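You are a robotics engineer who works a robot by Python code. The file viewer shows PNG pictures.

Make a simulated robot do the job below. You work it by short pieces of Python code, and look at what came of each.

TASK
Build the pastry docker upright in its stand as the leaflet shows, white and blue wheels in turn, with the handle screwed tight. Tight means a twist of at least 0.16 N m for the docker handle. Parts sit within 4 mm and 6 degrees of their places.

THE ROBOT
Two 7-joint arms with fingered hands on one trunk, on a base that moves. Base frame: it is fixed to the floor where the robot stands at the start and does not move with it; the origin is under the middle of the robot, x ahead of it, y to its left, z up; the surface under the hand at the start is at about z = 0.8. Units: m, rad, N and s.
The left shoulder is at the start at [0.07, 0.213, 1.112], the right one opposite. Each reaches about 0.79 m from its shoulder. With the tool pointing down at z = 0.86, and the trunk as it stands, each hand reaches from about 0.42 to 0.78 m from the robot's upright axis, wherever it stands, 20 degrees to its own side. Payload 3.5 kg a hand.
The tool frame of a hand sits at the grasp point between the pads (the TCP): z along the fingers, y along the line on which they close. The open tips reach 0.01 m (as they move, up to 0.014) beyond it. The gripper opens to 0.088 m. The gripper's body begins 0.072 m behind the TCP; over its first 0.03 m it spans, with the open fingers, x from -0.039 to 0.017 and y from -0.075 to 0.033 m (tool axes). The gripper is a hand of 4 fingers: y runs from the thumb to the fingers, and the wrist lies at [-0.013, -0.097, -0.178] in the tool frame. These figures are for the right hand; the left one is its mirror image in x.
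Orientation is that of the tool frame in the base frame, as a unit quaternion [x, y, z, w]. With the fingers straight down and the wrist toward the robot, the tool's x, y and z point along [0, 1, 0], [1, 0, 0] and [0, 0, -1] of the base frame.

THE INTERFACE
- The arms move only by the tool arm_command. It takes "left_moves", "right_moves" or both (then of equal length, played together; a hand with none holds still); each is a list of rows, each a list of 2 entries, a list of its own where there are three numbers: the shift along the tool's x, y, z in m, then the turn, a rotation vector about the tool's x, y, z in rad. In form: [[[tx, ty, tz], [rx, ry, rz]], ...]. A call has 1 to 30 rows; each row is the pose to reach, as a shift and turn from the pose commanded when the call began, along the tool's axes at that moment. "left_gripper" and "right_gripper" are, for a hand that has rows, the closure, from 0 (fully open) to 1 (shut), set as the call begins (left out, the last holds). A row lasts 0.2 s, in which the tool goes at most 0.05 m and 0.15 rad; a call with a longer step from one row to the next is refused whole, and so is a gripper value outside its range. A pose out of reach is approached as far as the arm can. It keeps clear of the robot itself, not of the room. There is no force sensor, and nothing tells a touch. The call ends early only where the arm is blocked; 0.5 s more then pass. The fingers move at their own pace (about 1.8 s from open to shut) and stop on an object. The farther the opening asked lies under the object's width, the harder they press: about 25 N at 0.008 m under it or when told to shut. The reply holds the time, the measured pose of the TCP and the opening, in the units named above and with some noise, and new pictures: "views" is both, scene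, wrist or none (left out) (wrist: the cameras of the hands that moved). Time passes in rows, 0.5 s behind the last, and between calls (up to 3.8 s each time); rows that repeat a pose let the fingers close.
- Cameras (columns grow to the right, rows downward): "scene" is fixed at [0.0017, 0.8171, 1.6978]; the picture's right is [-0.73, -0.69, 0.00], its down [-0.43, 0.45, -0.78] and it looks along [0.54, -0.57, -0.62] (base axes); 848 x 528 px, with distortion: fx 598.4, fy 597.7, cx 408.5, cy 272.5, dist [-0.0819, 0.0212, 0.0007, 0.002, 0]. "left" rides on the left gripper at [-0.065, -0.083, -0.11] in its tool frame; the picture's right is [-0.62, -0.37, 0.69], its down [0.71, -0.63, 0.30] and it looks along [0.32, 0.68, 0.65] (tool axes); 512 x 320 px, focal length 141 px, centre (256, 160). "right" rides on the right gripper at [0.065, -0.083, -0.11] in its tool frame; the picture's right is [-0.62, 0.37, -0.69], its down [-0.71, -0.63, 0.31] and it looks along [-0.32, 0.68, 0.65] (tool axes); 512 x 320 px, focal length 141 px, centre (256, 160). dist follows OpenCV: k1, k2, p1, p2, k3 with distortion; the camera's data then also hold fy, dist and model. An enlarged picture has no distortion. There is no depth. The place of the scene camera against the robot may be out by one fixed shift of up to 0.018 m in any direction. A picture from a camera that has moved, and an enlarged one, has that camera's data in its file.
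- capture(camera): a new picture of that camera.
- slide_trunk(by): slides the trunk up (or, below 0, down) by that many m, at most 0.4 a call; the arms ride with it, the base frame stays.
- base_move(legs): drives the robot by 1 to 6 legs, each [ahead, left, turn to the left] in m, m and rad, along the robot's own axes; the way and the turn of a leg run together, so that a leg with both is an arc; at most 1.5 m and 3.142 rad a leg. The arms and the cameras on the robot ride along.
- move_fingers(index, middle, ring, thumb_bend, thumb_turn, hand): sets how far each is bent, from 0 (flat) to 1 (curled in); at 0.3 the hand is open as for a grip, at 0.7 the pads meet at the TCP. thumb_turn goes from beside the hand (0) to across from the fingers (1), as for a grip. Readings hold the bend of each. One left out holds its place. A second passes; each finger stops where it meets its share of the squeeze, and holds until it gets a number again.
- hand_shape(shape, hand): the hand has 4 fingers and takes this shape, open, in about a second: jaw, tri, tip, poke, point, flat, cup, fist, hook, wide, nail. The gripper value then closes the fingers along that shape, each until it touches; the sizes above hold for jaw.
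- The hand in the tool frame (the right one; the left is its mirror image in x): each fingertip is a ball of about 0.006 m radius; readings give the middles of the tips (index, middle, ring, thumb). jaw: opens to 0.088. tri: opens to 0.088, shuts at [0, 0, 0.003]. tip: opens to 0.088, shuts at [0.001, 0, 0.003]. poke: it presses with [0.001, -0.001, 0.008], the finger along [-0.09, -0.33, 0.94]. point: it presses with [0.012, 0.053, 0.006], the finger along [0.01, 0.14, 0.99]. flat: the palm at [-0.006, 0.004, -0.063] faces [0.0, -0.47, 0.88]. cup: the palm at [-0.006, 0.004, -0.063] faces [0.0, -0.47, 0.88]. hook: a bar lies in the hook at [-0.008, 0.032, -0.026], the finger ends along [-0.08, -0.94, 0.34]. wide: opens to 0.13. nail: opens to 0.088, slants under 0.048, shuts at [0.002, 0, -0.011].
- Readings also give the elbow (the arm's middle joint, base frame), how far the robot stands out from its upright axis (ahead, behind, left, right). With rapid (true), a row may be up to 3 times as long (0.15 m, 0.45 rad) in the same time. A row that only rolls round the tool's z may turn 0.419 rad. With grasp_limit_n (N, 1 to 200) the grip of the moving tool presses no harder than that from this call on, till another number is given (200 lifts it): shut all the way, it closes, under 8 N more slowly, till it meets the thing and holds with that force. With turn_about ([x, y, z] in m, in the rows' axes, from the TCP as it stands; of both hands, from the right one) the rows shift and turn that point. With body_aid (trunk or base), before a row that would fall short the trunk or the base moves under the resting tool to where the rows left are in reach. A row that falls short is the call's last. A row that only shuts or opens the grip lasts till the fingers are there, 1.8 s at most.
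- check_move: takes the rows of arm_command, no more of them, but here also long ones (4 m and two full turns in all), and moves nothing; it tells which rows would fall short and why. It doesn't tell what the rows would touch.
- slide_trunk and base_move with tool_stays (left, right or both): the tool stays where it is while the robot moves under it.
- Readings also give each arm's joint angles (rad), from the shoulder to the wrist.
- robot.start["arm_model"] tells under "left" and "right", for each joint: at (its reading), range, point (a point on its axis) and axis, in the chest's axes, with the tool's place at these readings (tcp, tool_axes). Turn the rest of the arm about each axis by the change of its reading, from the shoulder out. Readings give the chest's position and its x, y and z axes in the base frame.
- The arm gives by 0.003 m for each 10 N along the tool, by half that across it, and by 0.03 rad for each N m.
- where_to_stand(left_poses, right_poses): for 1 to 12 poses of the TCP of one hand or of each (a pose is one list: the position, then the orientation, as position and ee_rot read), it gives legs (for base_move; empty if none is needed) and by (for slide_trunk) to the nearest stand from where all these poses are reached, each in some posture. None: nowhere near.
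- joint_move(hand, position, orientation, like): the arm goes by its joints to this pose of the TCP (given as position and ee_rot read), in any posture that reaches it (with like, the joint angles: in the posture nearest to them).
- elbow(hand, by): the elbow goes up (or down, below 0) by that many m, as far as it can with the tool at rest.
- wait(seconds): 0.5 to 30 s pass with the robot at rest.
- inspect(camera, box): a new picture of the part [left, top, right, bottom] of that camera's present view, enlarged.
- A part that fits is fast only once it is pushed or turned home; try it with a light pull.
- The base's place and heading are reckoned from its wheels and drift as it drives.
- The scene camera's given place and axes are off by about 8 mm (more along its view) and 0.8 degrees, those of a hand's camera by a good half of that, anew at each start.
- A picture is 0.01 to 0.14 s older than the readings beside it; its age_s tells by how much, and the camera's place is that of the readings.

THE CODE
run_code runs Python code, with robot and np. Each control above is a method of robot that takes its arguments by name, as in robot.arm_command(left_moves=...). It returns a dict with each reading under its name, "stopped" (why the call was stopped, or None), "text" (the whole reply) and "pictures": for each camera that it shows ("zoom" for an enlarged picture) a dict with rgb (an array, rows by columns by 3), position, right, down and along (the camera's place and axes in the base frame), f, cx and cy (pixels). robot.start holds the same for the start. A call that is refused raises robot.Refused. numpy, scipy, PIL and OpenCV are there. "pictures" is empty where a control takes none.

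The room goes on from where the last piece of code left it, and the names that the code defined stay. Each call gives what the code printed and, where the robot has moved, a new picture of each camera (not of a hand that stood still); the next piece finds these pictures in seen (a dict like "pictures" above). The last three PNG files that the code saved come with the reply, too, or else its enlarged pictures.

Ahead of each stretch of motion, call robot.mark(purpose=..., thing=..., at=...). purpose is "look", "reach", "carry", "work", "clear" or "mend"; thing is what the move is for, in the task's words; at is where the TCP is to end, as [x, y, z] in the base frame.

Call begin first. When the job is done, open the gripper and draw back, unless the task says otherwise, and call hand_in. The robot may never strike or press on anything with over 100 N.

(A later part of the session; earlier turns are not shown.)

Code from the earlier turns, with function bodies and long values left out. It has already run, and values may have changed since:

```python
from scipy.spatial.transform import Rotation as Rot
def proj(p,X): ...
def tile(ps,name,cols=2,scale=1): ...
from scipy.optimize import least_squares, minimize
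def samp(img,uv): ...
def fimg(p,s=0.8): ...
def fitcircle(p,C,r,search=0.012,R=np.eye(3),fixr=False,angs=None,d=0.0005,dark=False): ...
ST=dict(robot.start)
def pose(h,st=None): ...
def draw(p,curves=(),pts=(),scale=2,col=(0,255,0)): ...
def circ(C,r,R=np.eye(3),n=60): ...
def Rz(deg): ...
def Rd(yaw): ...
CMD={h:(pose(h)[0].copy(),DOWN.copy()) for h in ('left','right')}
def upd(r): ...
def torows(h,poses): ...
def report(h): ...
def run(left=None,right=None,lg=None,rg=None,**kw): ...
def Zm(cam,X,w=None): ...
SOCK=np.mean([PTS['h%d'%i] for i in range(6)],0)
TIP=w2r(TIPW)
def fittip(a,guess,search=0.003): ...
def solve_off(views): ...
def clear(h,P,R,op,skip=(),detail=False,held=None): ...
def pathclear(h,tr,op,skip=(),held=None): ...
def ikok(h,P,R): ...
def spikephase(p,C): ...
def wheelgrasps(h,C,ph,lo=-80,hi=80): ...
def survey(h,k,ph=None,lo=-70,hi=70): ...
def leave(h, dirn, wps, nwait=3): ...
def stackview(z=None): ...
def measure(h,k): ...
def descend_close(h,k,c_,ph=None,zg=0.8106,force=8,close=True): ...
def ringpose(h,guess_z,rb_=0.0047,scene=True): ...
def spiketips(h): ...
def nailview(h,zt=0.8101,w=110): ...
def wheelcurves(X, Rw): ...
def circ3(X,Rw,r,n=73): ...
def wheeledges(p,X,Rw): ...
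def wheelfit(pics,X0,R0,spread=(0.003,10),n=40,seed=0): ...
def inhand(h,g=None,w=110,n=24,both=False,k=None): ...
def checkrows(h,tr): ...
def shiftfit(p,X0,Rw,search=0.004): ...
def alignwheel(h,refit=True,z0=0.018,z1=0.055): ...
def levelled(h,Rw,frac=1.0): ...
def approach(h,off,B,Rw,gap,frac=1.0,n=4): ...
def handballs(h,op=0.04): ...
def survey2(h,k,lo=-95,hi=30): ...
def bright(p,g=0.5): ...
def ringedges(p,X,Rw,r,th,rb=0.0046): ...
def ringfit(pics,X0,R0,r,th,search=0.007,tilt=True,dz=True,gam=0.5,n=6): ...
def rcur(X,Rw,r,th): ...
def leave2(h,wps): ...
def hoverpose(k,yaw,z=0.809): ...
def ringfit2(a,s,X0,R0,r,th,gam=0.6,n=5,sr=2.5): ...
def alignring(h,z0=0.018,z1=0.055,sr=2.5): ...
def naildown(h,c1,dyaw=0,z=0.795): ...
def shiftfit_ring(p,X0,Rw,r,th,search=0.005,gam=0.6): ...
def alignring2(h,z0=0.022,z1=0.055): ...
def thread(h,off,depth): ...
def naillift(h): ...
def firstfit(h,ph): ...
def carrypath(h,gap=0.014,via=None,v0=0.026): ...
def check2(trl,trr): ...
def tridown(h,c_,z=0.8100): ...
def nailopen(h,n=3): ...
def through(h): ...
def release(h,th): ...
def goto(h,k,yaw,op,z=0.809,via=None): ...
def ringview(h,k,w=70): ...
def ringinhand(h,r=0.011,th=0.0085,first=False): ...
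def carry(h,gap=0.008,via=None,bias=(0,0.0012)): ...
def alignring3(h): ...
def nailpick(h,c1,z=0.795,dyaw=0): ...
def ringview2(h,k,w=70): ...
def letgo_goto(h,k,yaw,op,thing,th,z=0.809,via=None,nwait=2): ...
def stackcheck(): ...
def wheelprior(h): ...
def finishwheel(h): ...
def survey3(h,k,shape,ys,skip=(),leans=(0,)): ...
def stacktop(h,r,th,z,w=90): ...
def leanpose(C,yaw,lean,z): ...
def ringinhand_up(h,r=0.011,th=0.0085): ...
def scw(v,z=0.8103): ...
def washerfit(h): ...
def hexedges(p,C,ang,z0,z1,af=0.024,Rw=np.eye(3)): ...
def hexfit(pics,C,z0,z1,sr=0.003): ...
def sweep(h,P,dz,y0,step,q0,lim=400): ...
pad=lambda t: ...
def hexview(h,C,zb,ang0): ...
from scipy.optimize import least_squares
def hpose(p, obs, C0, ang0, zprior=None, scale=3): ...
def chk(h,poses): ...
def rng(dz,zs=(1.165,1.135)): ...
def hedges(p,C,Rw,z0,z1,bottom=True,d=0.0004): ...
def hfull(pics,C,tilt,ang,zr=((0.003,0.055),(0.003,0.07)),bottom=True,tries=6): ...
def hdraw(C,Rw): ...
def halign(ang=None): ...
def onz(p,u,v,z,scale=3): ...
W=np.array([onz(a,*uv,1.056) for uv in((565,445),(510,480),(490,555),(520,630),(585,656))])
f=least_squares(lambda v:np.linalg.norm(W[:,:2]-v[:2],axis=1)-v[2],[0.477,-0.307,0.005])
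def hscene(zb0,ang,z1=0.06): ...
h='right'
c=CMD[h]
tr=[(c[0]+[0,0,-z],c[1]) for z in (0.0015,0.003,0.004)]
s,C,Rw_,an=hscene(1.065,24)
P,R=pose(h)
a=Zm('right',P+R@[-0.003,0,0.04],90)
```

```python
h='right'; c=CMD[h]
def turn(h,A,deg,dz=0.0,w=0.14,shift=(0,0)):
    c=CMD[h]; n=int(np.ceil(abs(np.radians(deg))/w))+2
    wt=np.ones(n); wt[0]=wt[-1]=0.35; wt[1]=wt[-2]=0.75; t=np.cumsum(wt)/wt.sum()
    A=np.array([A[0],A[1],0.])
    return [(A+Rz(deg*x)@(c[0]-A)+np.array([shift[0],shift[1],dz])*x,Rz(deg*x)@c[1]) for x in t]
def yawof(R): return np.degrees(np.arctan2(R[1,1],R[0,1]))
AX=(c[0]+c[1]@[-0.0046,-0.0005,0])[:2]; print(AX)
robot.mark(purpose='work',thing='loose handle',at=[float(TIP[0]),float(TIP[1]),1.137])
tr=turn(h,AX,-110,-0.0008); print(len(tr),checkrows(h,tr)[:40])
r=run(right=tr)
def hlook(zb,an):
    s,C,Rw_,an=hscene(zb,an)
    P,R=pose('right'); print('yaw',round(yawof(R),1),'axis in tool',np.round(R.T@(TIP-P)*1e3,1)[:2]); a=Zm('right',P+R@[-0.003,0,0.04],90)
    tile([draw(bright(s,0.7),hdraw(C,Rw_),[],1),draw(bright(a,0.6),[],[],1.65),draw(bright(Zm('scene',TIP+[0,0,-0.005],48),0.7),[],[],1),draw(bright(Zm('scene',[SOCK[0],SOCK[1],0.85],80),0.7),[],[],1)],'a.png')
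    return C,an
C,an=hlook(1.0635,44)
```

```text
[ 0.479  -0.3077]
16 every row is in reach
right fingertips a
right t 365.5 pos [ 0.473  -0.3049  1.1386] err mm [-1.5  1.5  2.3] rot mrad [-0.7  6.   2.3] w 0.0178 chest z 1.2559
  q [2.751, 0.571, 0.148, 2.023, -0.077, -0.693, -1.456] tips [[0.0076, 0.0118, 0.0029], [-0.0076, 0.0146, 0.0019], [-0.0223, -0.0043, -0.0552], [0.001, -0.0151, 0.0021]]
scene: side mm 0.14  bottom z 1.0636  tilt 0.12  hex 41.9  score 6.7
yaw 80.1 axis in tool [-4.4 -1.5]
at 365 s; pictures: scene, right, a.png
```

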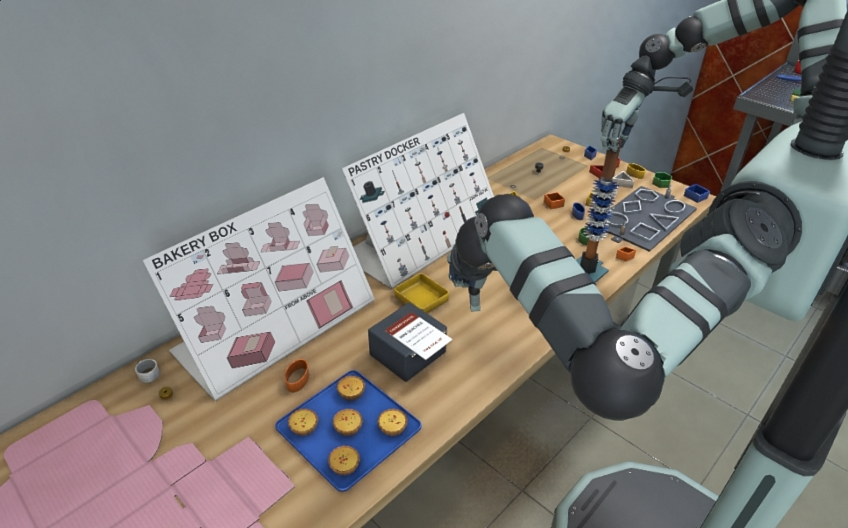

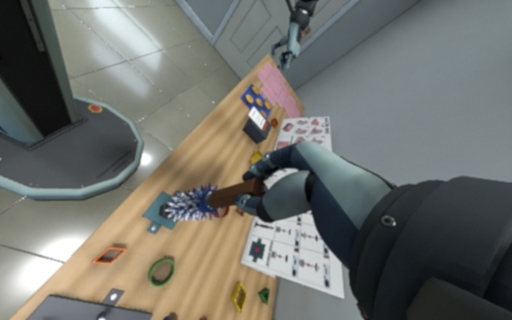

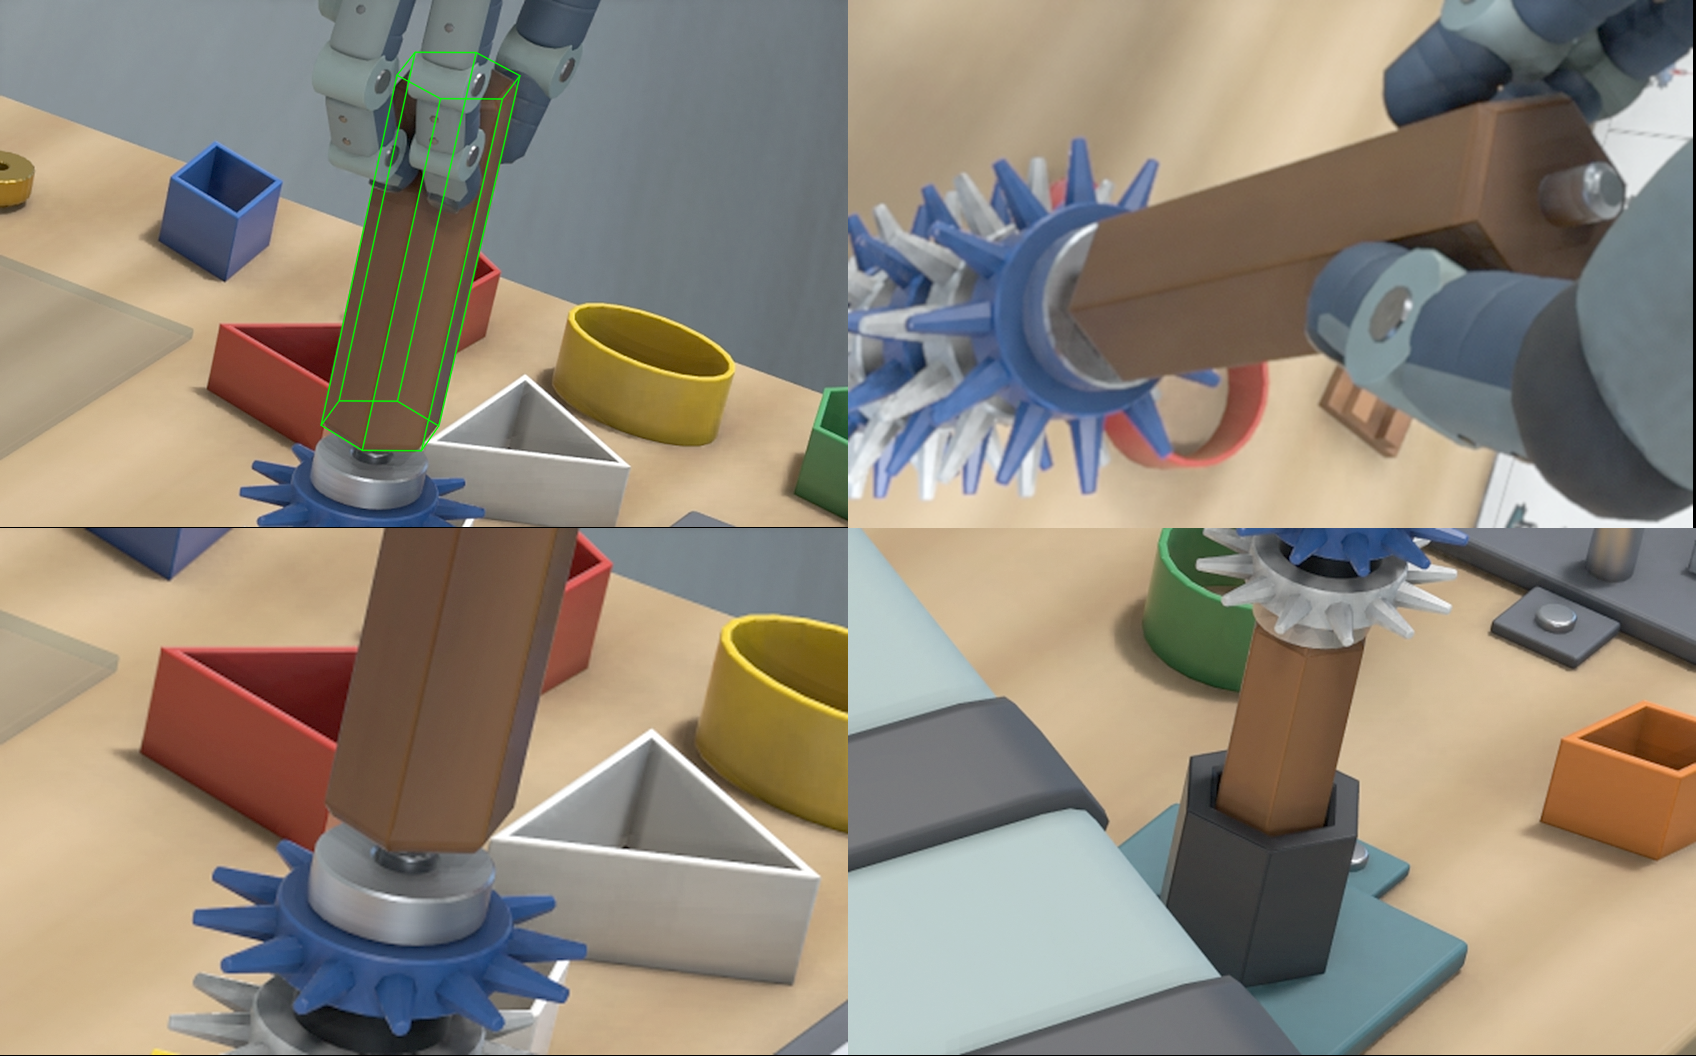

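```python
h='right'
tr=turn(h,AX,-190,-0.0015); t=checkrows(h,tr); print(len(tr),t[:40])
if t.startswith('every'):
    r=run(right=tr)
    C,an=hlook(1.0625,32)
```

```text
26 right hand would fall short: row 12 (row
at 365 s; pictures: scene
```

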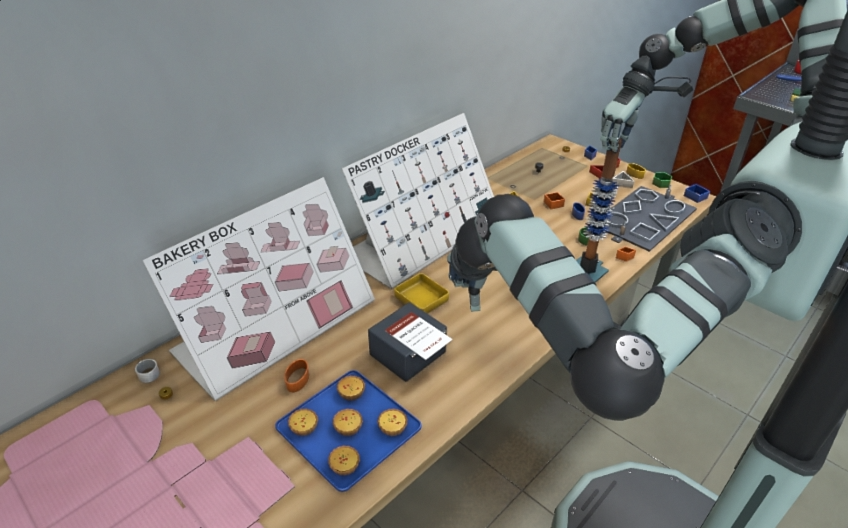

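```python
print(t)
t=robot.check_move(right_moves=torows(h,tr))['text']; print(t); print([round(yawof(R_)) for _,R_ in tr])
for k,v in ST.items():
    if 'allow' in k or 'right_elbow' in k: print(k,v)
```

```text
right hand would fall short: row 12 (row 12: the arm would meet the robot's body; short by 0.001 m and 0.698 rad; another posture of the arm reaches the last pose; with body_aid the robot looks for a place from which the rows are in reach)
right fingertips at the last pose, as now bent (base frame): [[0.485, -0.322, 1.133], [0.47, -0.321, 1.135], [0.464, -0.299, 1.192], [0.488, -0.296, 1.134]]
right hand would fall short: row 24, 25, 26 (row 24: the arm would meet the robot's body; short by 0.001 m and 0.855 rad; another posture of the arm reaches the last pose; with body_aid the robot looks for a place from which the rows are in reach)
right fingertips at the last pose, as now bent (base frame): [[0.485, -0.322, 1.133], [0.47, -0.321, 1.135], [0.464, -0.299, 1.192], [0.488, -0.296, 1.134]]
[77, 71, 64, 56, 48, 40, 32, 24, 16, 9, 1, -7, -15, -23, -31, -39, -46, -54, -62, -70, -78, -86, -94, -101, -107, -110]
right_elbow [0.2363, -0.496, 1.4771]
right joints allow a turn about the tool's z of [3.142, -2.094]
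left joints allow a turn about the tool's z of [1.047, -0.873]
at 365 s; pictures: scene
```

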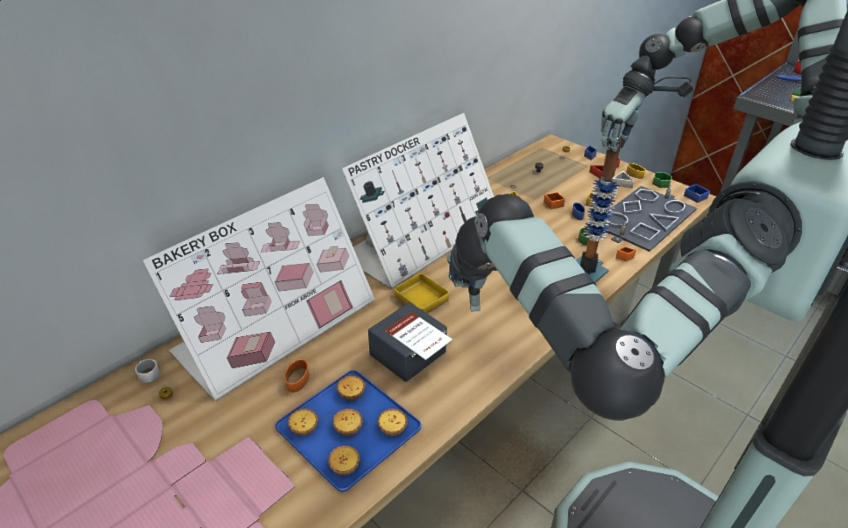

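```python
h='right'
tr=turn(h,AX,-160,-0.0012); t=robot.check_move(right_moves=torows(h,tr))['text']; print(len(tr),t[:40])
if t.startswith('every'):
    r=run(right=tr)
    C,an=hlook(1.0625,2)
    for k,v in ST.items():
        if 'right joints allow' in k or 'right_elbow' in k: print(k,v)
```

```text
22 every row is in reach
right fingertips a
right t 370.5 pos [ 0.4815 -0.3059  1.1378] err mm [-2.1  1.5  2.7] rot mrad [ 0.9  0.2 -4.3] w 0.0179 chest z 1.2573
  q [2.663, -0.154, 0.552, 1.958, 1.012, -0.695, 1.278] tips [[0.0076, 0.0118, 0.0029], [-0.008, 0.0173, 0.0021], [-0.0223, -0.0043, -0.0552], [-0.0004, -0.0138, 0.0021]]
scene: side mm -1.50  bottom z 1.0627  tilt -0.02  hex 52.4  score 7.0
yaw -80.2 axis in tool [-3.6  0.8]
right_elbow [0.2695, -0.2794, 1.5015]
right joints allow a turn about the tool's z of [1.047, -4.887]
at 370 s; pictures: scene, right, a.png
```

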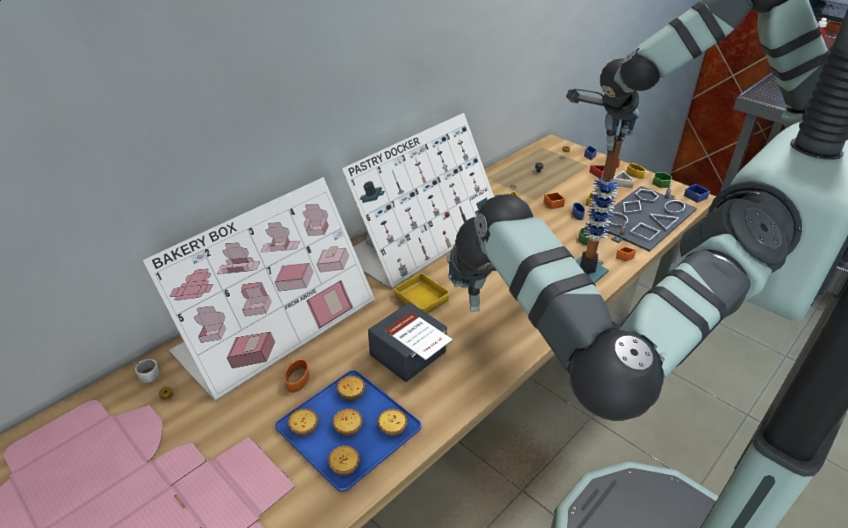

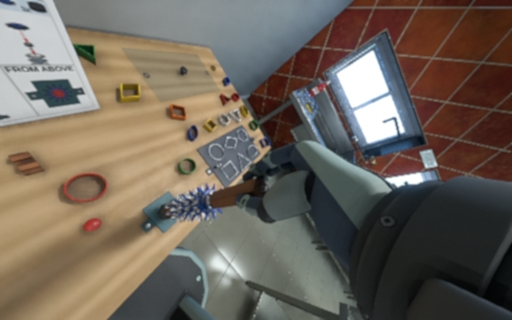

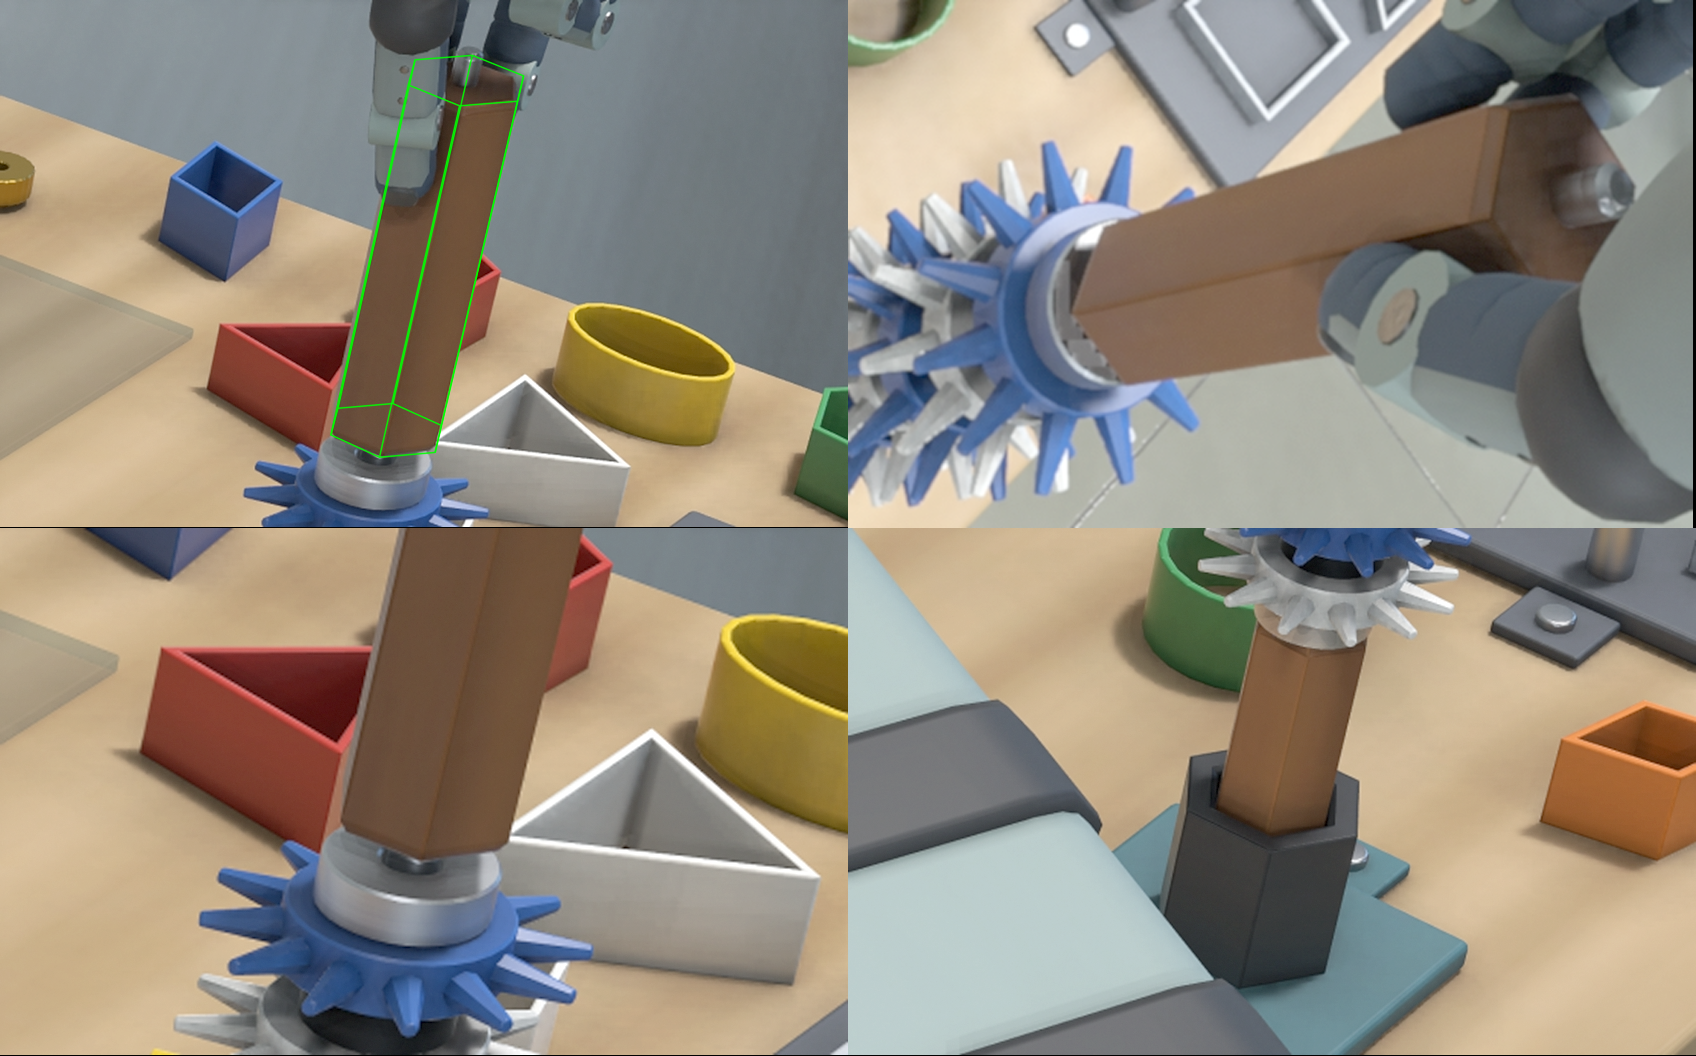

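```python
TA=np.array([-0.0044,-0.0003,0.0])
def prof(total,w):
    n=int(np.ceil(abs(total)/w-2.3))+4; wt=np.ones(n); wt[0]=wt[-1]=0.4; wt[1]=wt[-2]=0.8
    return total*np.cumsum(wt)/wt.sum()
def roll(deg,w,grip=None,limit=None,shift=np.zeros(3),level=False,check=False):
    # deg>0: counter-clockwise from above. shift: base frame, made in the first turning row
    h='right'; p0,R0=CMD[h]; A0=p0+R0@TA; R1=Rd(yawof(R0)) if level else R0
    angs=np.degrees(prof(np.radians(deg),w)); rows=[]
    if grip is not None: rows.append([[0,0,0],[0,0,0]])
    for x in angs:
        Rx=R1@Rot.from_rotvec([0,0,-np.radians(x)]).as_matrix()
        rv=Rot.from_matrix(R0.T@Rx).as_rotvec() if level else np.array([0,0,-np.radians(x)])
        rows.append([(R0.T@shift).tolist(),rv.tolist()])
    kw=dict(right_moves=rows,turn_about=TA.tolist())
    if check: return robot.check_move(**kw)['text']
    if grip is not None: kw['right_gripper']=grip
    if limit is not None: kw['grasp_limit_n']=limit
    r=robot.arm_command(**kw); upd(r); CMD[h]=(A0+shift-Rx@TA,Rx)
    if r['stopped']: print('STOPPED',r['text'])
    print(len(rows),'rows'); report(h); return r
print(np.round(prof(4.19,0.33),2))
t=roll(240,0.33,grip=0.5,level=True,shift=np.array([0,0,-0.0005]),check=True); print(t[:200])
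if t.startswith('every'):
    robot.mark(purpose='work',thing='loose handle',at=[float(TIP[0]),float(TIP[1]),1.136])
    r=roll(240,0.33,grip=0.5,limit=200,level=True,shift=np.array([0,0,-0.0005]))
    C,an=hlook(1.0627,1)
```

```text
[0.13 0.38 0.69 1.   1.31 1.63 1.94 2.25 2.56 2.88 3.19 3.5  3.81 4.06 4.19]
right hand would fall short: row 12, 13, 14 (row 12: joint 5, 7 at its end (1 is at the shoulder); short by 0.004 m and 0.628 rad; another posture of the arm reaches the last pose; with body_aid the r
at 370 s; pictures: scene
```

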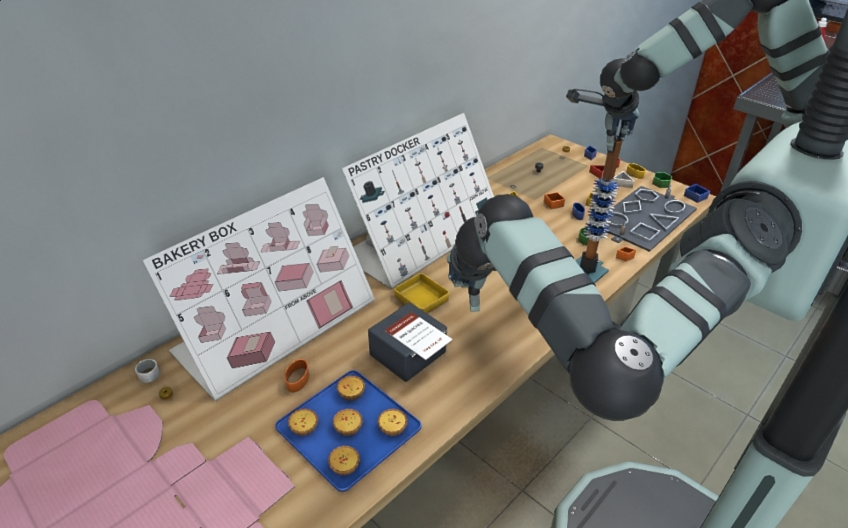

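```python
def roll(deg,w,grip=None,limit=None,shift=np.zeros(3),level=False,check=False):
    h='right'; p0,R0=CMD[h]; A0=p0+R0@TA; R1=Rd(yawof(R0)) if level else R0
    angs=np.degrees(prof(np.radians(deg),w)); rows=[]
    if grip is not None: rows.append([[0,0,0],[0,0,0]])
    for i,x in enumerate(angs):
        Rx=R1@Rot.from_rotvec([0,0,-np.radians(x)]).as_matrix(); want=np.array([0,0,-np.radians(x)])
        rv=Rot.from_matrix(R0.T@Rx).as_rotvec(); n=np.linalg.norm(rv); alt=rv*(n-2*np.pi)/n
        if np.linalg.norm(alt-want)<np.linalg.norm(rv-want): rv=alt
        rows.append([(R0.T@shift).tolist(),(rv if level else want).tolist()])
    kw=dict(right_moves=rows,turn_about=TA.tolist())
    if check: return robot.check_move(**kw)['text']
    if grip is not None: kw['right_gripper']=grip
    if limit is not None: kw['grasp_limit_n']=limit
    r=robot.arm_command(**kw); upd(r); CMD[h]=(A0+shift-Rx@TA,Rx)
    if r['stopped']: print('STOPPED',r['text'])
    print(len(rows),'rows'); report(h); return r
t=roll(240,0.33,grip=0.5,level=True,shift=np.array([0,0,-0.0005]),check=True); print(t[:200])
if t.startswith('every'):
    r=roll(240,0.33,grip=0.5,limit=200,level=True,shift=np.array([0,0,-0.0005]))
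    C,an=hlook(1.0627,1)
```

```text
every row is in reach
right fingertips at the last pose, as now bent (base frame): [[0.463, -0.314, 1.133], [0.464, -0.299, 1.134], [0.487, -0.293, 1.191], [0.489, -0.316, 1.134]]
16 rows
right t 375.5 pos [ 0.4771 -0.3114  1.1353] err mm [-0.3  0.5  0.7] rot mrad [3.3 2.3 0.9] w 0.043 chest z 1.2562
  q [2.459, 0.175, 0.152, 1.569, -0.264, -1.501, -2.466] tips [[0.0069, 0.027, 0.0033], [-0.0063, 0.0278, 0.0025], [-0.0215, -0.0062, -0.0466], [-0.0001, -0.0282, 0.0017]]
scene: side mm -0.66  bottom z 1.0626  tilt 0.02  hex 52.4  score 7.0
yaw 160.0 axis in tool [-3.8  0.9]
at 375 s; pictures: scene, right, a.png
```

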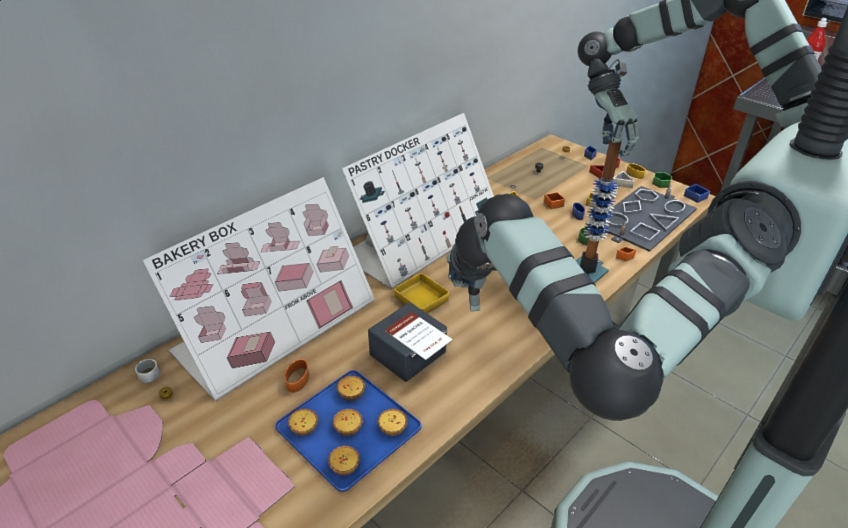

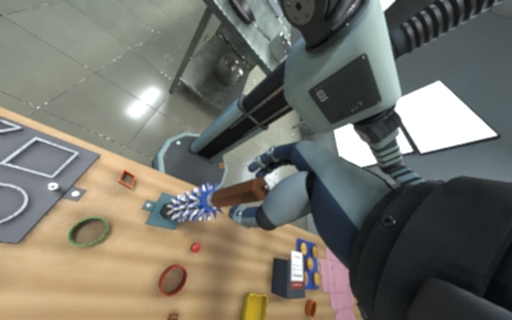

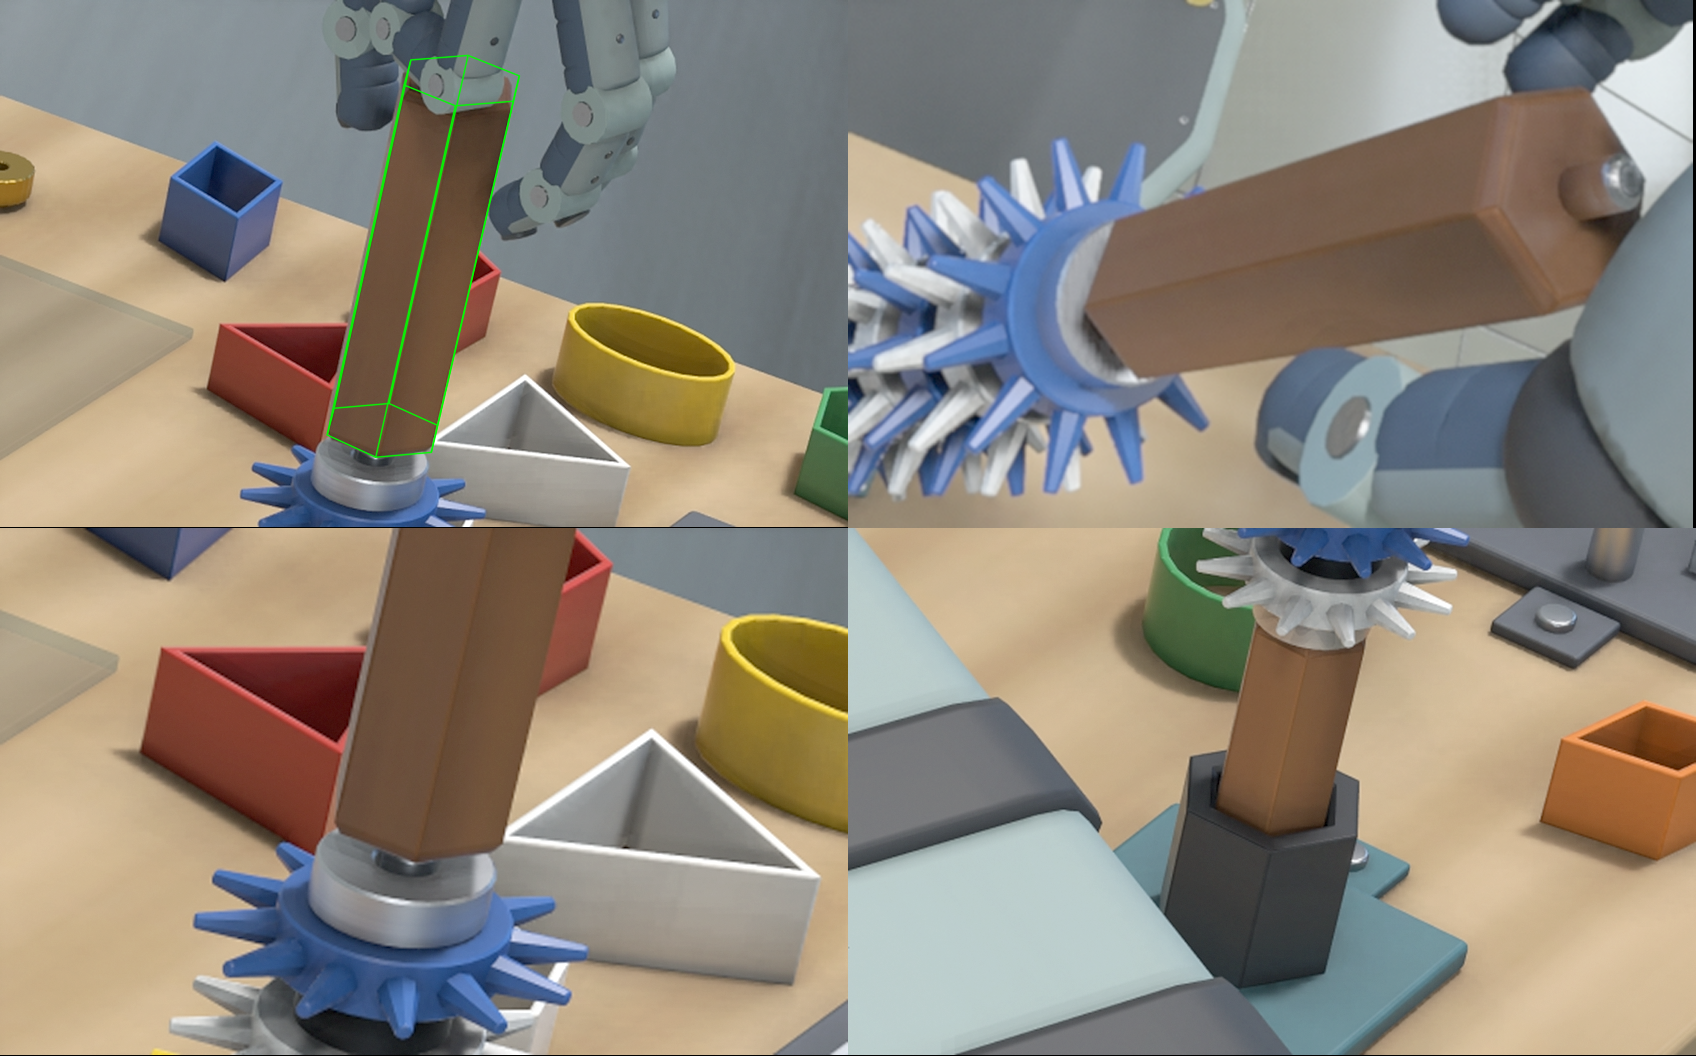

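```python
t=roll(-275,0.22,grip=1.0,check=True); print(t[:200])
if t.startswith('every'):
    r=roll(-275,0.22,grip=1.0,limit=14)
    C,an=hlook(1.0612,25)
    for k,v in ST.items():
        if 'right joints allow' in k or 'right_elbow' in k: print(k,v)
```

```text
every row is in reach
right fingertips at the last pose, as now bent (base frame): [[0.477, -0.337, 1.133], [0.464, -0.332, 1.133], [0.465, -0.295, 1.183], [0.494, -0.284, 1.134]]
25 rows
right t 382.3 pos [ 0.4824 -0.3091  1.1356] err mm [-0.7  0.9  1. ] rot mrad [ 0.9  3.9 -1.2] w 0.0147 chest z 1.2561
  q [2.501, -0.22, 0.454, 1.665, 1.201, -1.072, 1.497] tips [[0.0065, 0.0081, 0.0031], [-0.0084, 0.017, 0.0029], [-0.0216, -0.0035, -0.055], [0.0003, -0.0146, 0.0015]]
scene: side mm -2.11  bottom z 1.0622  tilt -0.65  hex 32.5  score 6.8
yaw -115.1 axis in tool [-5.1  0.5]
right_elbow [0.3058, -0.269, 1.4689]
right joints allow a turn about the tool's z of [1.745, -5.585]
at 382 s; pictures: scene, right, a.png
```

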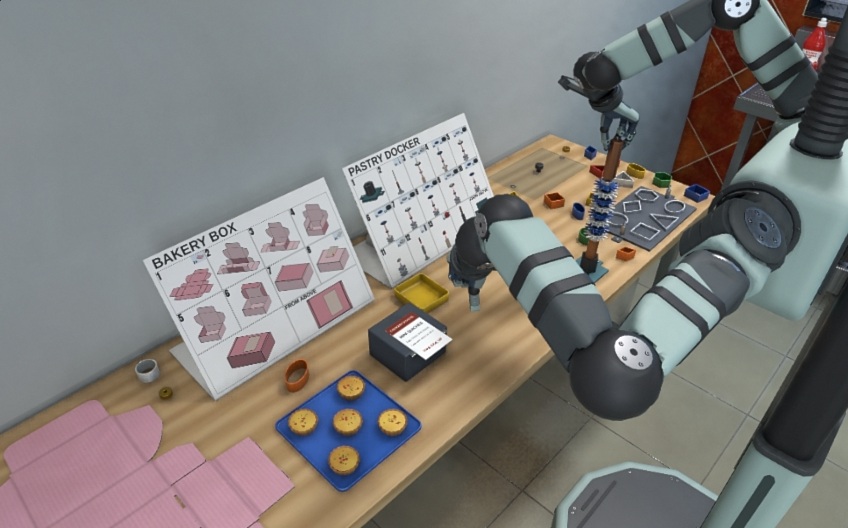

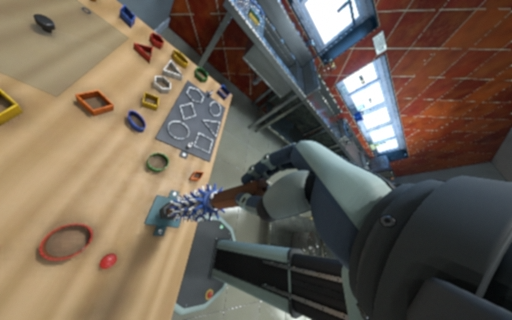

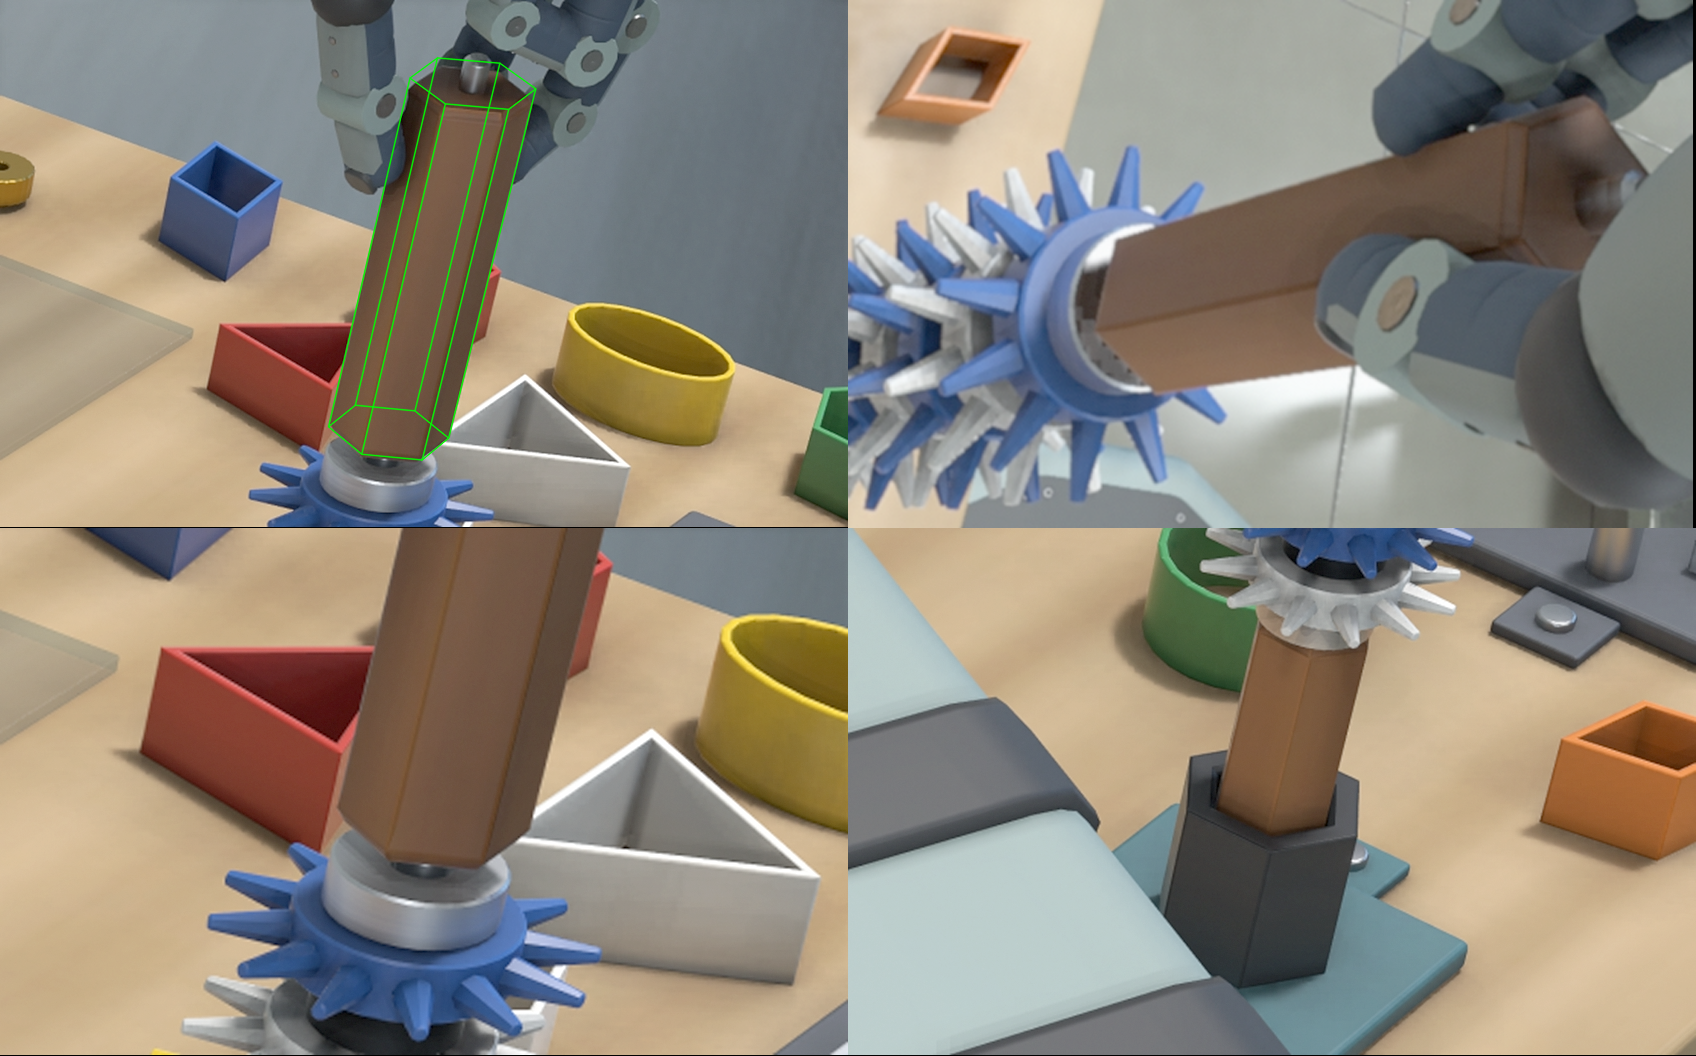

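```python
def hgap(zb0,show=True):
    s=Zm('scene',TIP+[0,0,0.004],52); img=fimg(bright(s,0.6),1.0)
    wa,_,sw=fitcircle(s,np.array([TIP[0],TIP[1],1.0485]),0.0128,0.004,fixr=True,angs=np.radians(np.linspace(35,190,50)),d=0.0004)
    u=TIP-s['position']; w=np.array([-u[1],u[0],0]); w/=np.linalg.norm(w)
    def un(v): return np.array([wa[0],wa[1],zb0+v[1]*1e-3])+w*v[0]*1e-3, Rz(v[2]*3)
    def sc(v,d):
        C,Rw=un(v); I,O=hedges(s,C,Rw,0.002,0.03,d=d); return -np.sqrt(np.linalg.norm(samp(img,proj(s,I))-samp(img,proj(s,O)),axis=-1)).mean()
    out=[]
    for an in range(0,60,6):
        v=np.array([0,0,an/3.])
        for d,st in((0.001,0.7),(0.0005,0.4),(0.0003,0.2)):
            m=minimize(sc,v,args=(d,),method='Nelder-Mead',options=dict(initial_simplex=np.vstack([v,v+st*np.eye(3)]),xatol=0.03,fatol=2e-3)); v=m.x
        out.append((m.fun,tuple(v)))
    f,v=min(out); C,Rw=un(np.array(v)); an=(v[2]*3)%60
    print('washer off mm',np.round((wa-TIP)[:2]*1e3,1),'side %.2f bottom z %.4f hex %.1f score %.1f'%(v[0],C[2],an,-f))
    P,R=pose('right'); print('yaw',round(yawof(R),1),'flat rel',round((an+30-yawof(R)+30)%60-30,1),'axis in tool',np.round(R.T@(TIP-P)*1e3,1)[:2])
    if show:
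        a=Zm('right',P+R@[-0.003,0,0.04],90)
        tile([draw(bright(s,0.7),hdraw(C,Rw)+[circ(wa,0.0128)],[],1),draw(bright(a,0.6),[],[],1.65)],'a.png')
    return C[2],an
zb,an=hgap(1.0617,show=False)
t=roll(305,0.33,grip=0.5,shift=np.array([0,0,-0.001]),check=True); print(t[:200])
if t.startswith('every'):
    r=roll(305,0.33,grip=0.5,limit=200,shift=np.array([0,0,-0.001]))
    zb,an=hgap(1.0617)
    print(roll(-360,0.25,check=True)[:200]); print(roll(-390,0.25,check=True)[:200])
```

```text
washer off mm [-2.  0.] side -0.35 bottom z 1.0629 hex 32.3 score 6.8
yaw -115.1 flat rel -2.6 axis in tool [-5.1  0.5]
every row is in reach
right fingertips at the last pose, as now bent (base frame): [[0.472, -0.32, 1.132], [0.46, -0.307, 1.132], [0.479, -0.291, 1.19], [0.492, -0.31, 1.133]]
19 rows
right t 388.4 pos [ 0.478  -0.311   1.1347] err mm [-1.7  1.3  1.1] rot mrad [-0.7  8.5  1.1] w 0.0439 chest z 1.2565
  q [2.442, -0.108, -0.052, 1.515, -0.59, -1.571, -2.747] tips [[0.0075, 0.0274, 0.0044], [-0.0081, 0.0285, 0.0038], [-0.0212, -0.0057, -0.0467], [-0.0005, -0.029, 0.0021]]
washer off mm [0. 1.] side -0.18 bottom z 1.0627 hex 32.5 score 6.6
yaw -169.9 flat rel -7.5 axis in tool [-3.7 -0.6]
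every row is in reach
right fingertips at the last pose, as now bent (base frame): [[0.452, -0.324, 1.131], [0.449, -0.309, 1.132], [0.481, -0.29, 1.182], [0.507, -0.307, 1.133]]
every row is in reach
right fingertips at the last pose, as now bent (base frame): [[0.447, -0.309, 1.131], [0.453, -0.295, 1.132], [0.489, -0.294, 1.182], [0.503, -0.321, 1.133]]
at 388 s; pictures: scene, right, a.png
```

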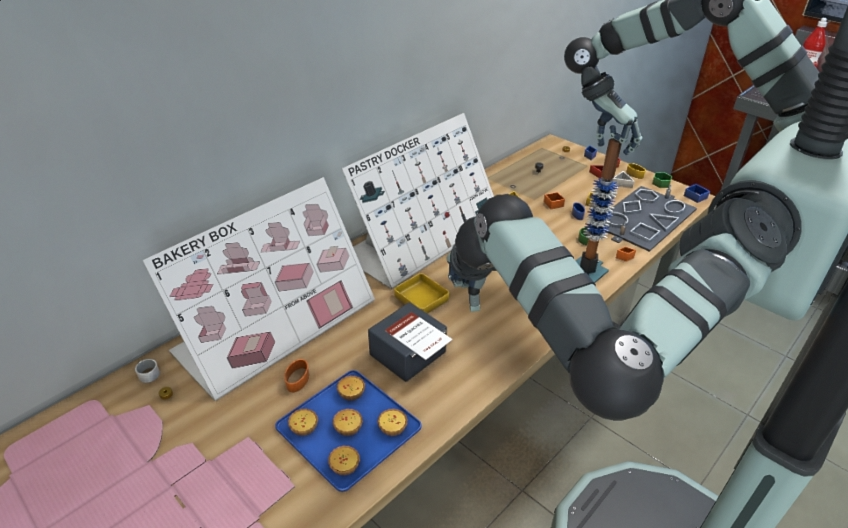

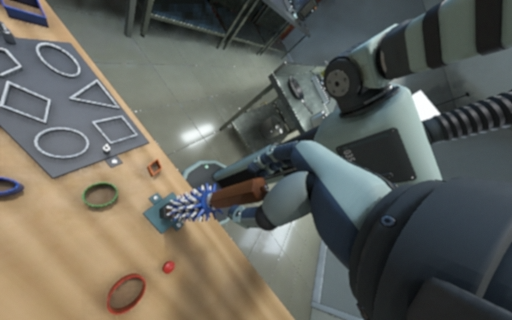

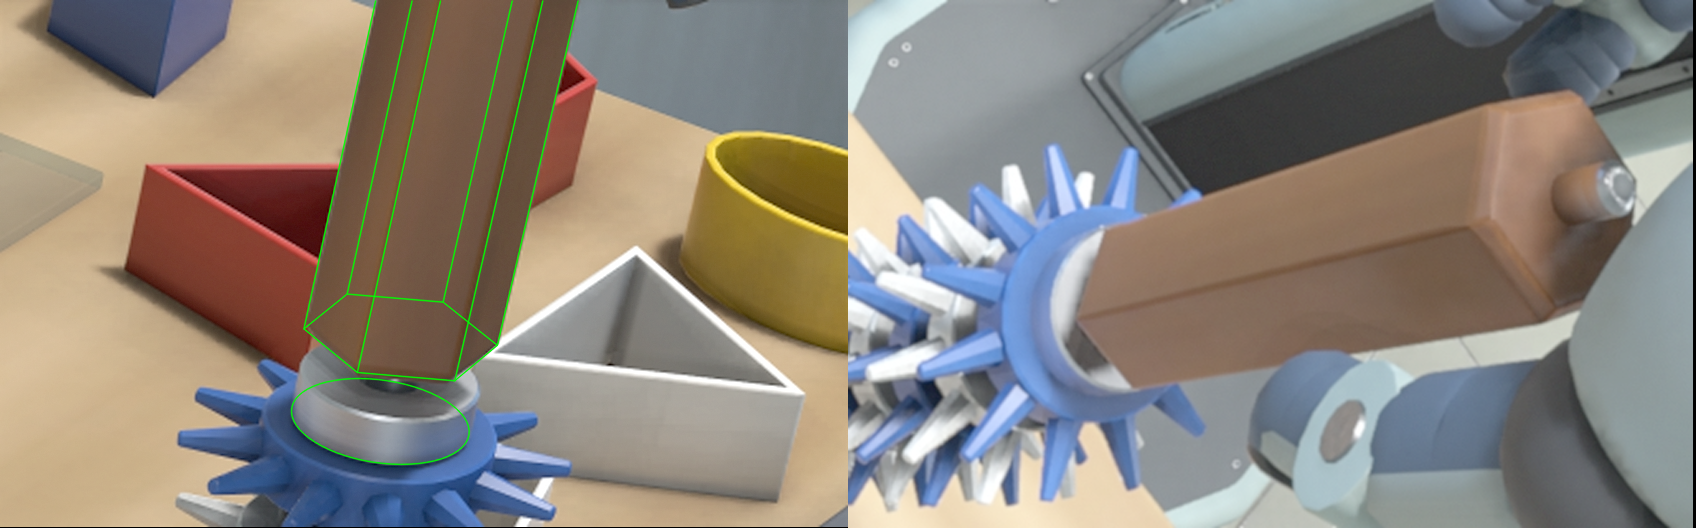

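```python
r=roll(-365,0.26,grip=1.0,limit=9)
zb,an=hgap(1.0615)
for k,v in ST.items():
    if 'right joints allow' in k or 'right_elbow' in k: print(k,v)
```

```text
28 rows
right t 395.5 pos [ 0.4774 -0.3119  1.1343] err mm [-1.9  0.4  0.7] rot mrad [2.7 3.  3.3] w 0.0122 chest z 1.2567
  q [2.342, -0.138, 0.248, 1.384, 1.201, -1.613, 2.128] tips [[0.0076, 0.0064, 0.0043], [-0.0079, 0.0134, 0.0044], [-0.0208, -0.0025, -0.0546], [0.0, -0.016, 0.0022]]
washer off mm [2.  2.2] side -0.06 bottom z 1.0616 hex 30.4 score 6.6
yaw -174.8 flat rel -4.8 axis in tool [-4.4 -0.6]
right_elbow [0.3427, -0.2924, 1.4392]
right joints allow a turn about the tool's z of [0.698, -0.524]
at 396 s; pictures: scene, right, a.png
```

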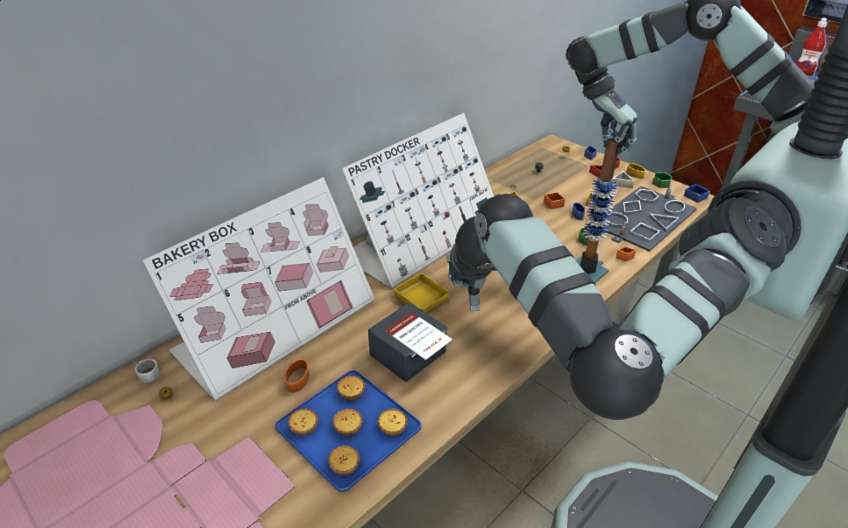

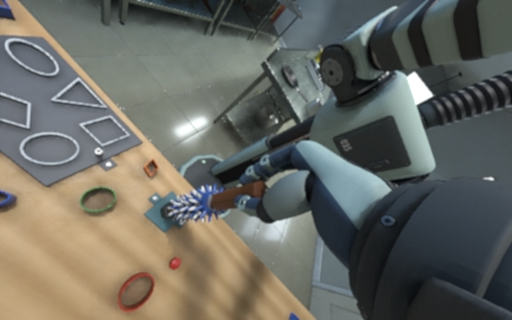

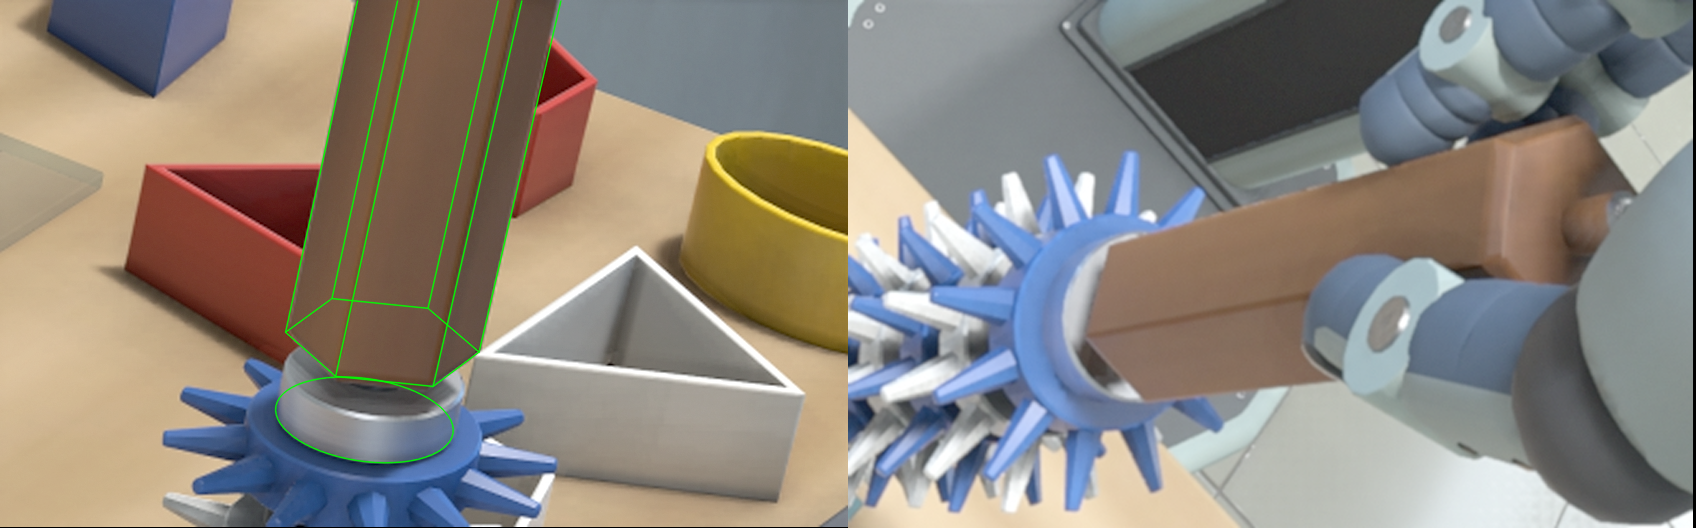

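```python
for w in (0.33,0.2,0.14):
    try: print(w,roll(363 if w>0.2 else 180,w,grip=0.5,shift=np.array([0,0,-0.001]),check=True)[:330])
    except Exception as e: print(e)
```

```text
0.33 every row is in reach
right fingertips at the last pose, as now bent (base frame): [[0.473, -0.321, 1.13], [0.463, -0.306, 1.13], [0.478, -0.291, 1.189], [0.494, -0.31, 1.132]]
0.2 every row is in reach
right fingertips at the last pose, as now bent (base frame): [[0.483, -0.295, 1.13], [0.492, -0.31, 1.13], [0.477, -0.324, 1.189], [0.462, -0.305, 1.132]]
0.14 every row is in reach
right fingertips at the last pose, as now bent (base frame): [[0.483, -0.295, 1.13], [0.492, -0.31, 1.13], [0.477, -0.324, 1.189], [0.462, -0.305, 1.132]]
at 396 s; pictures: scene
```

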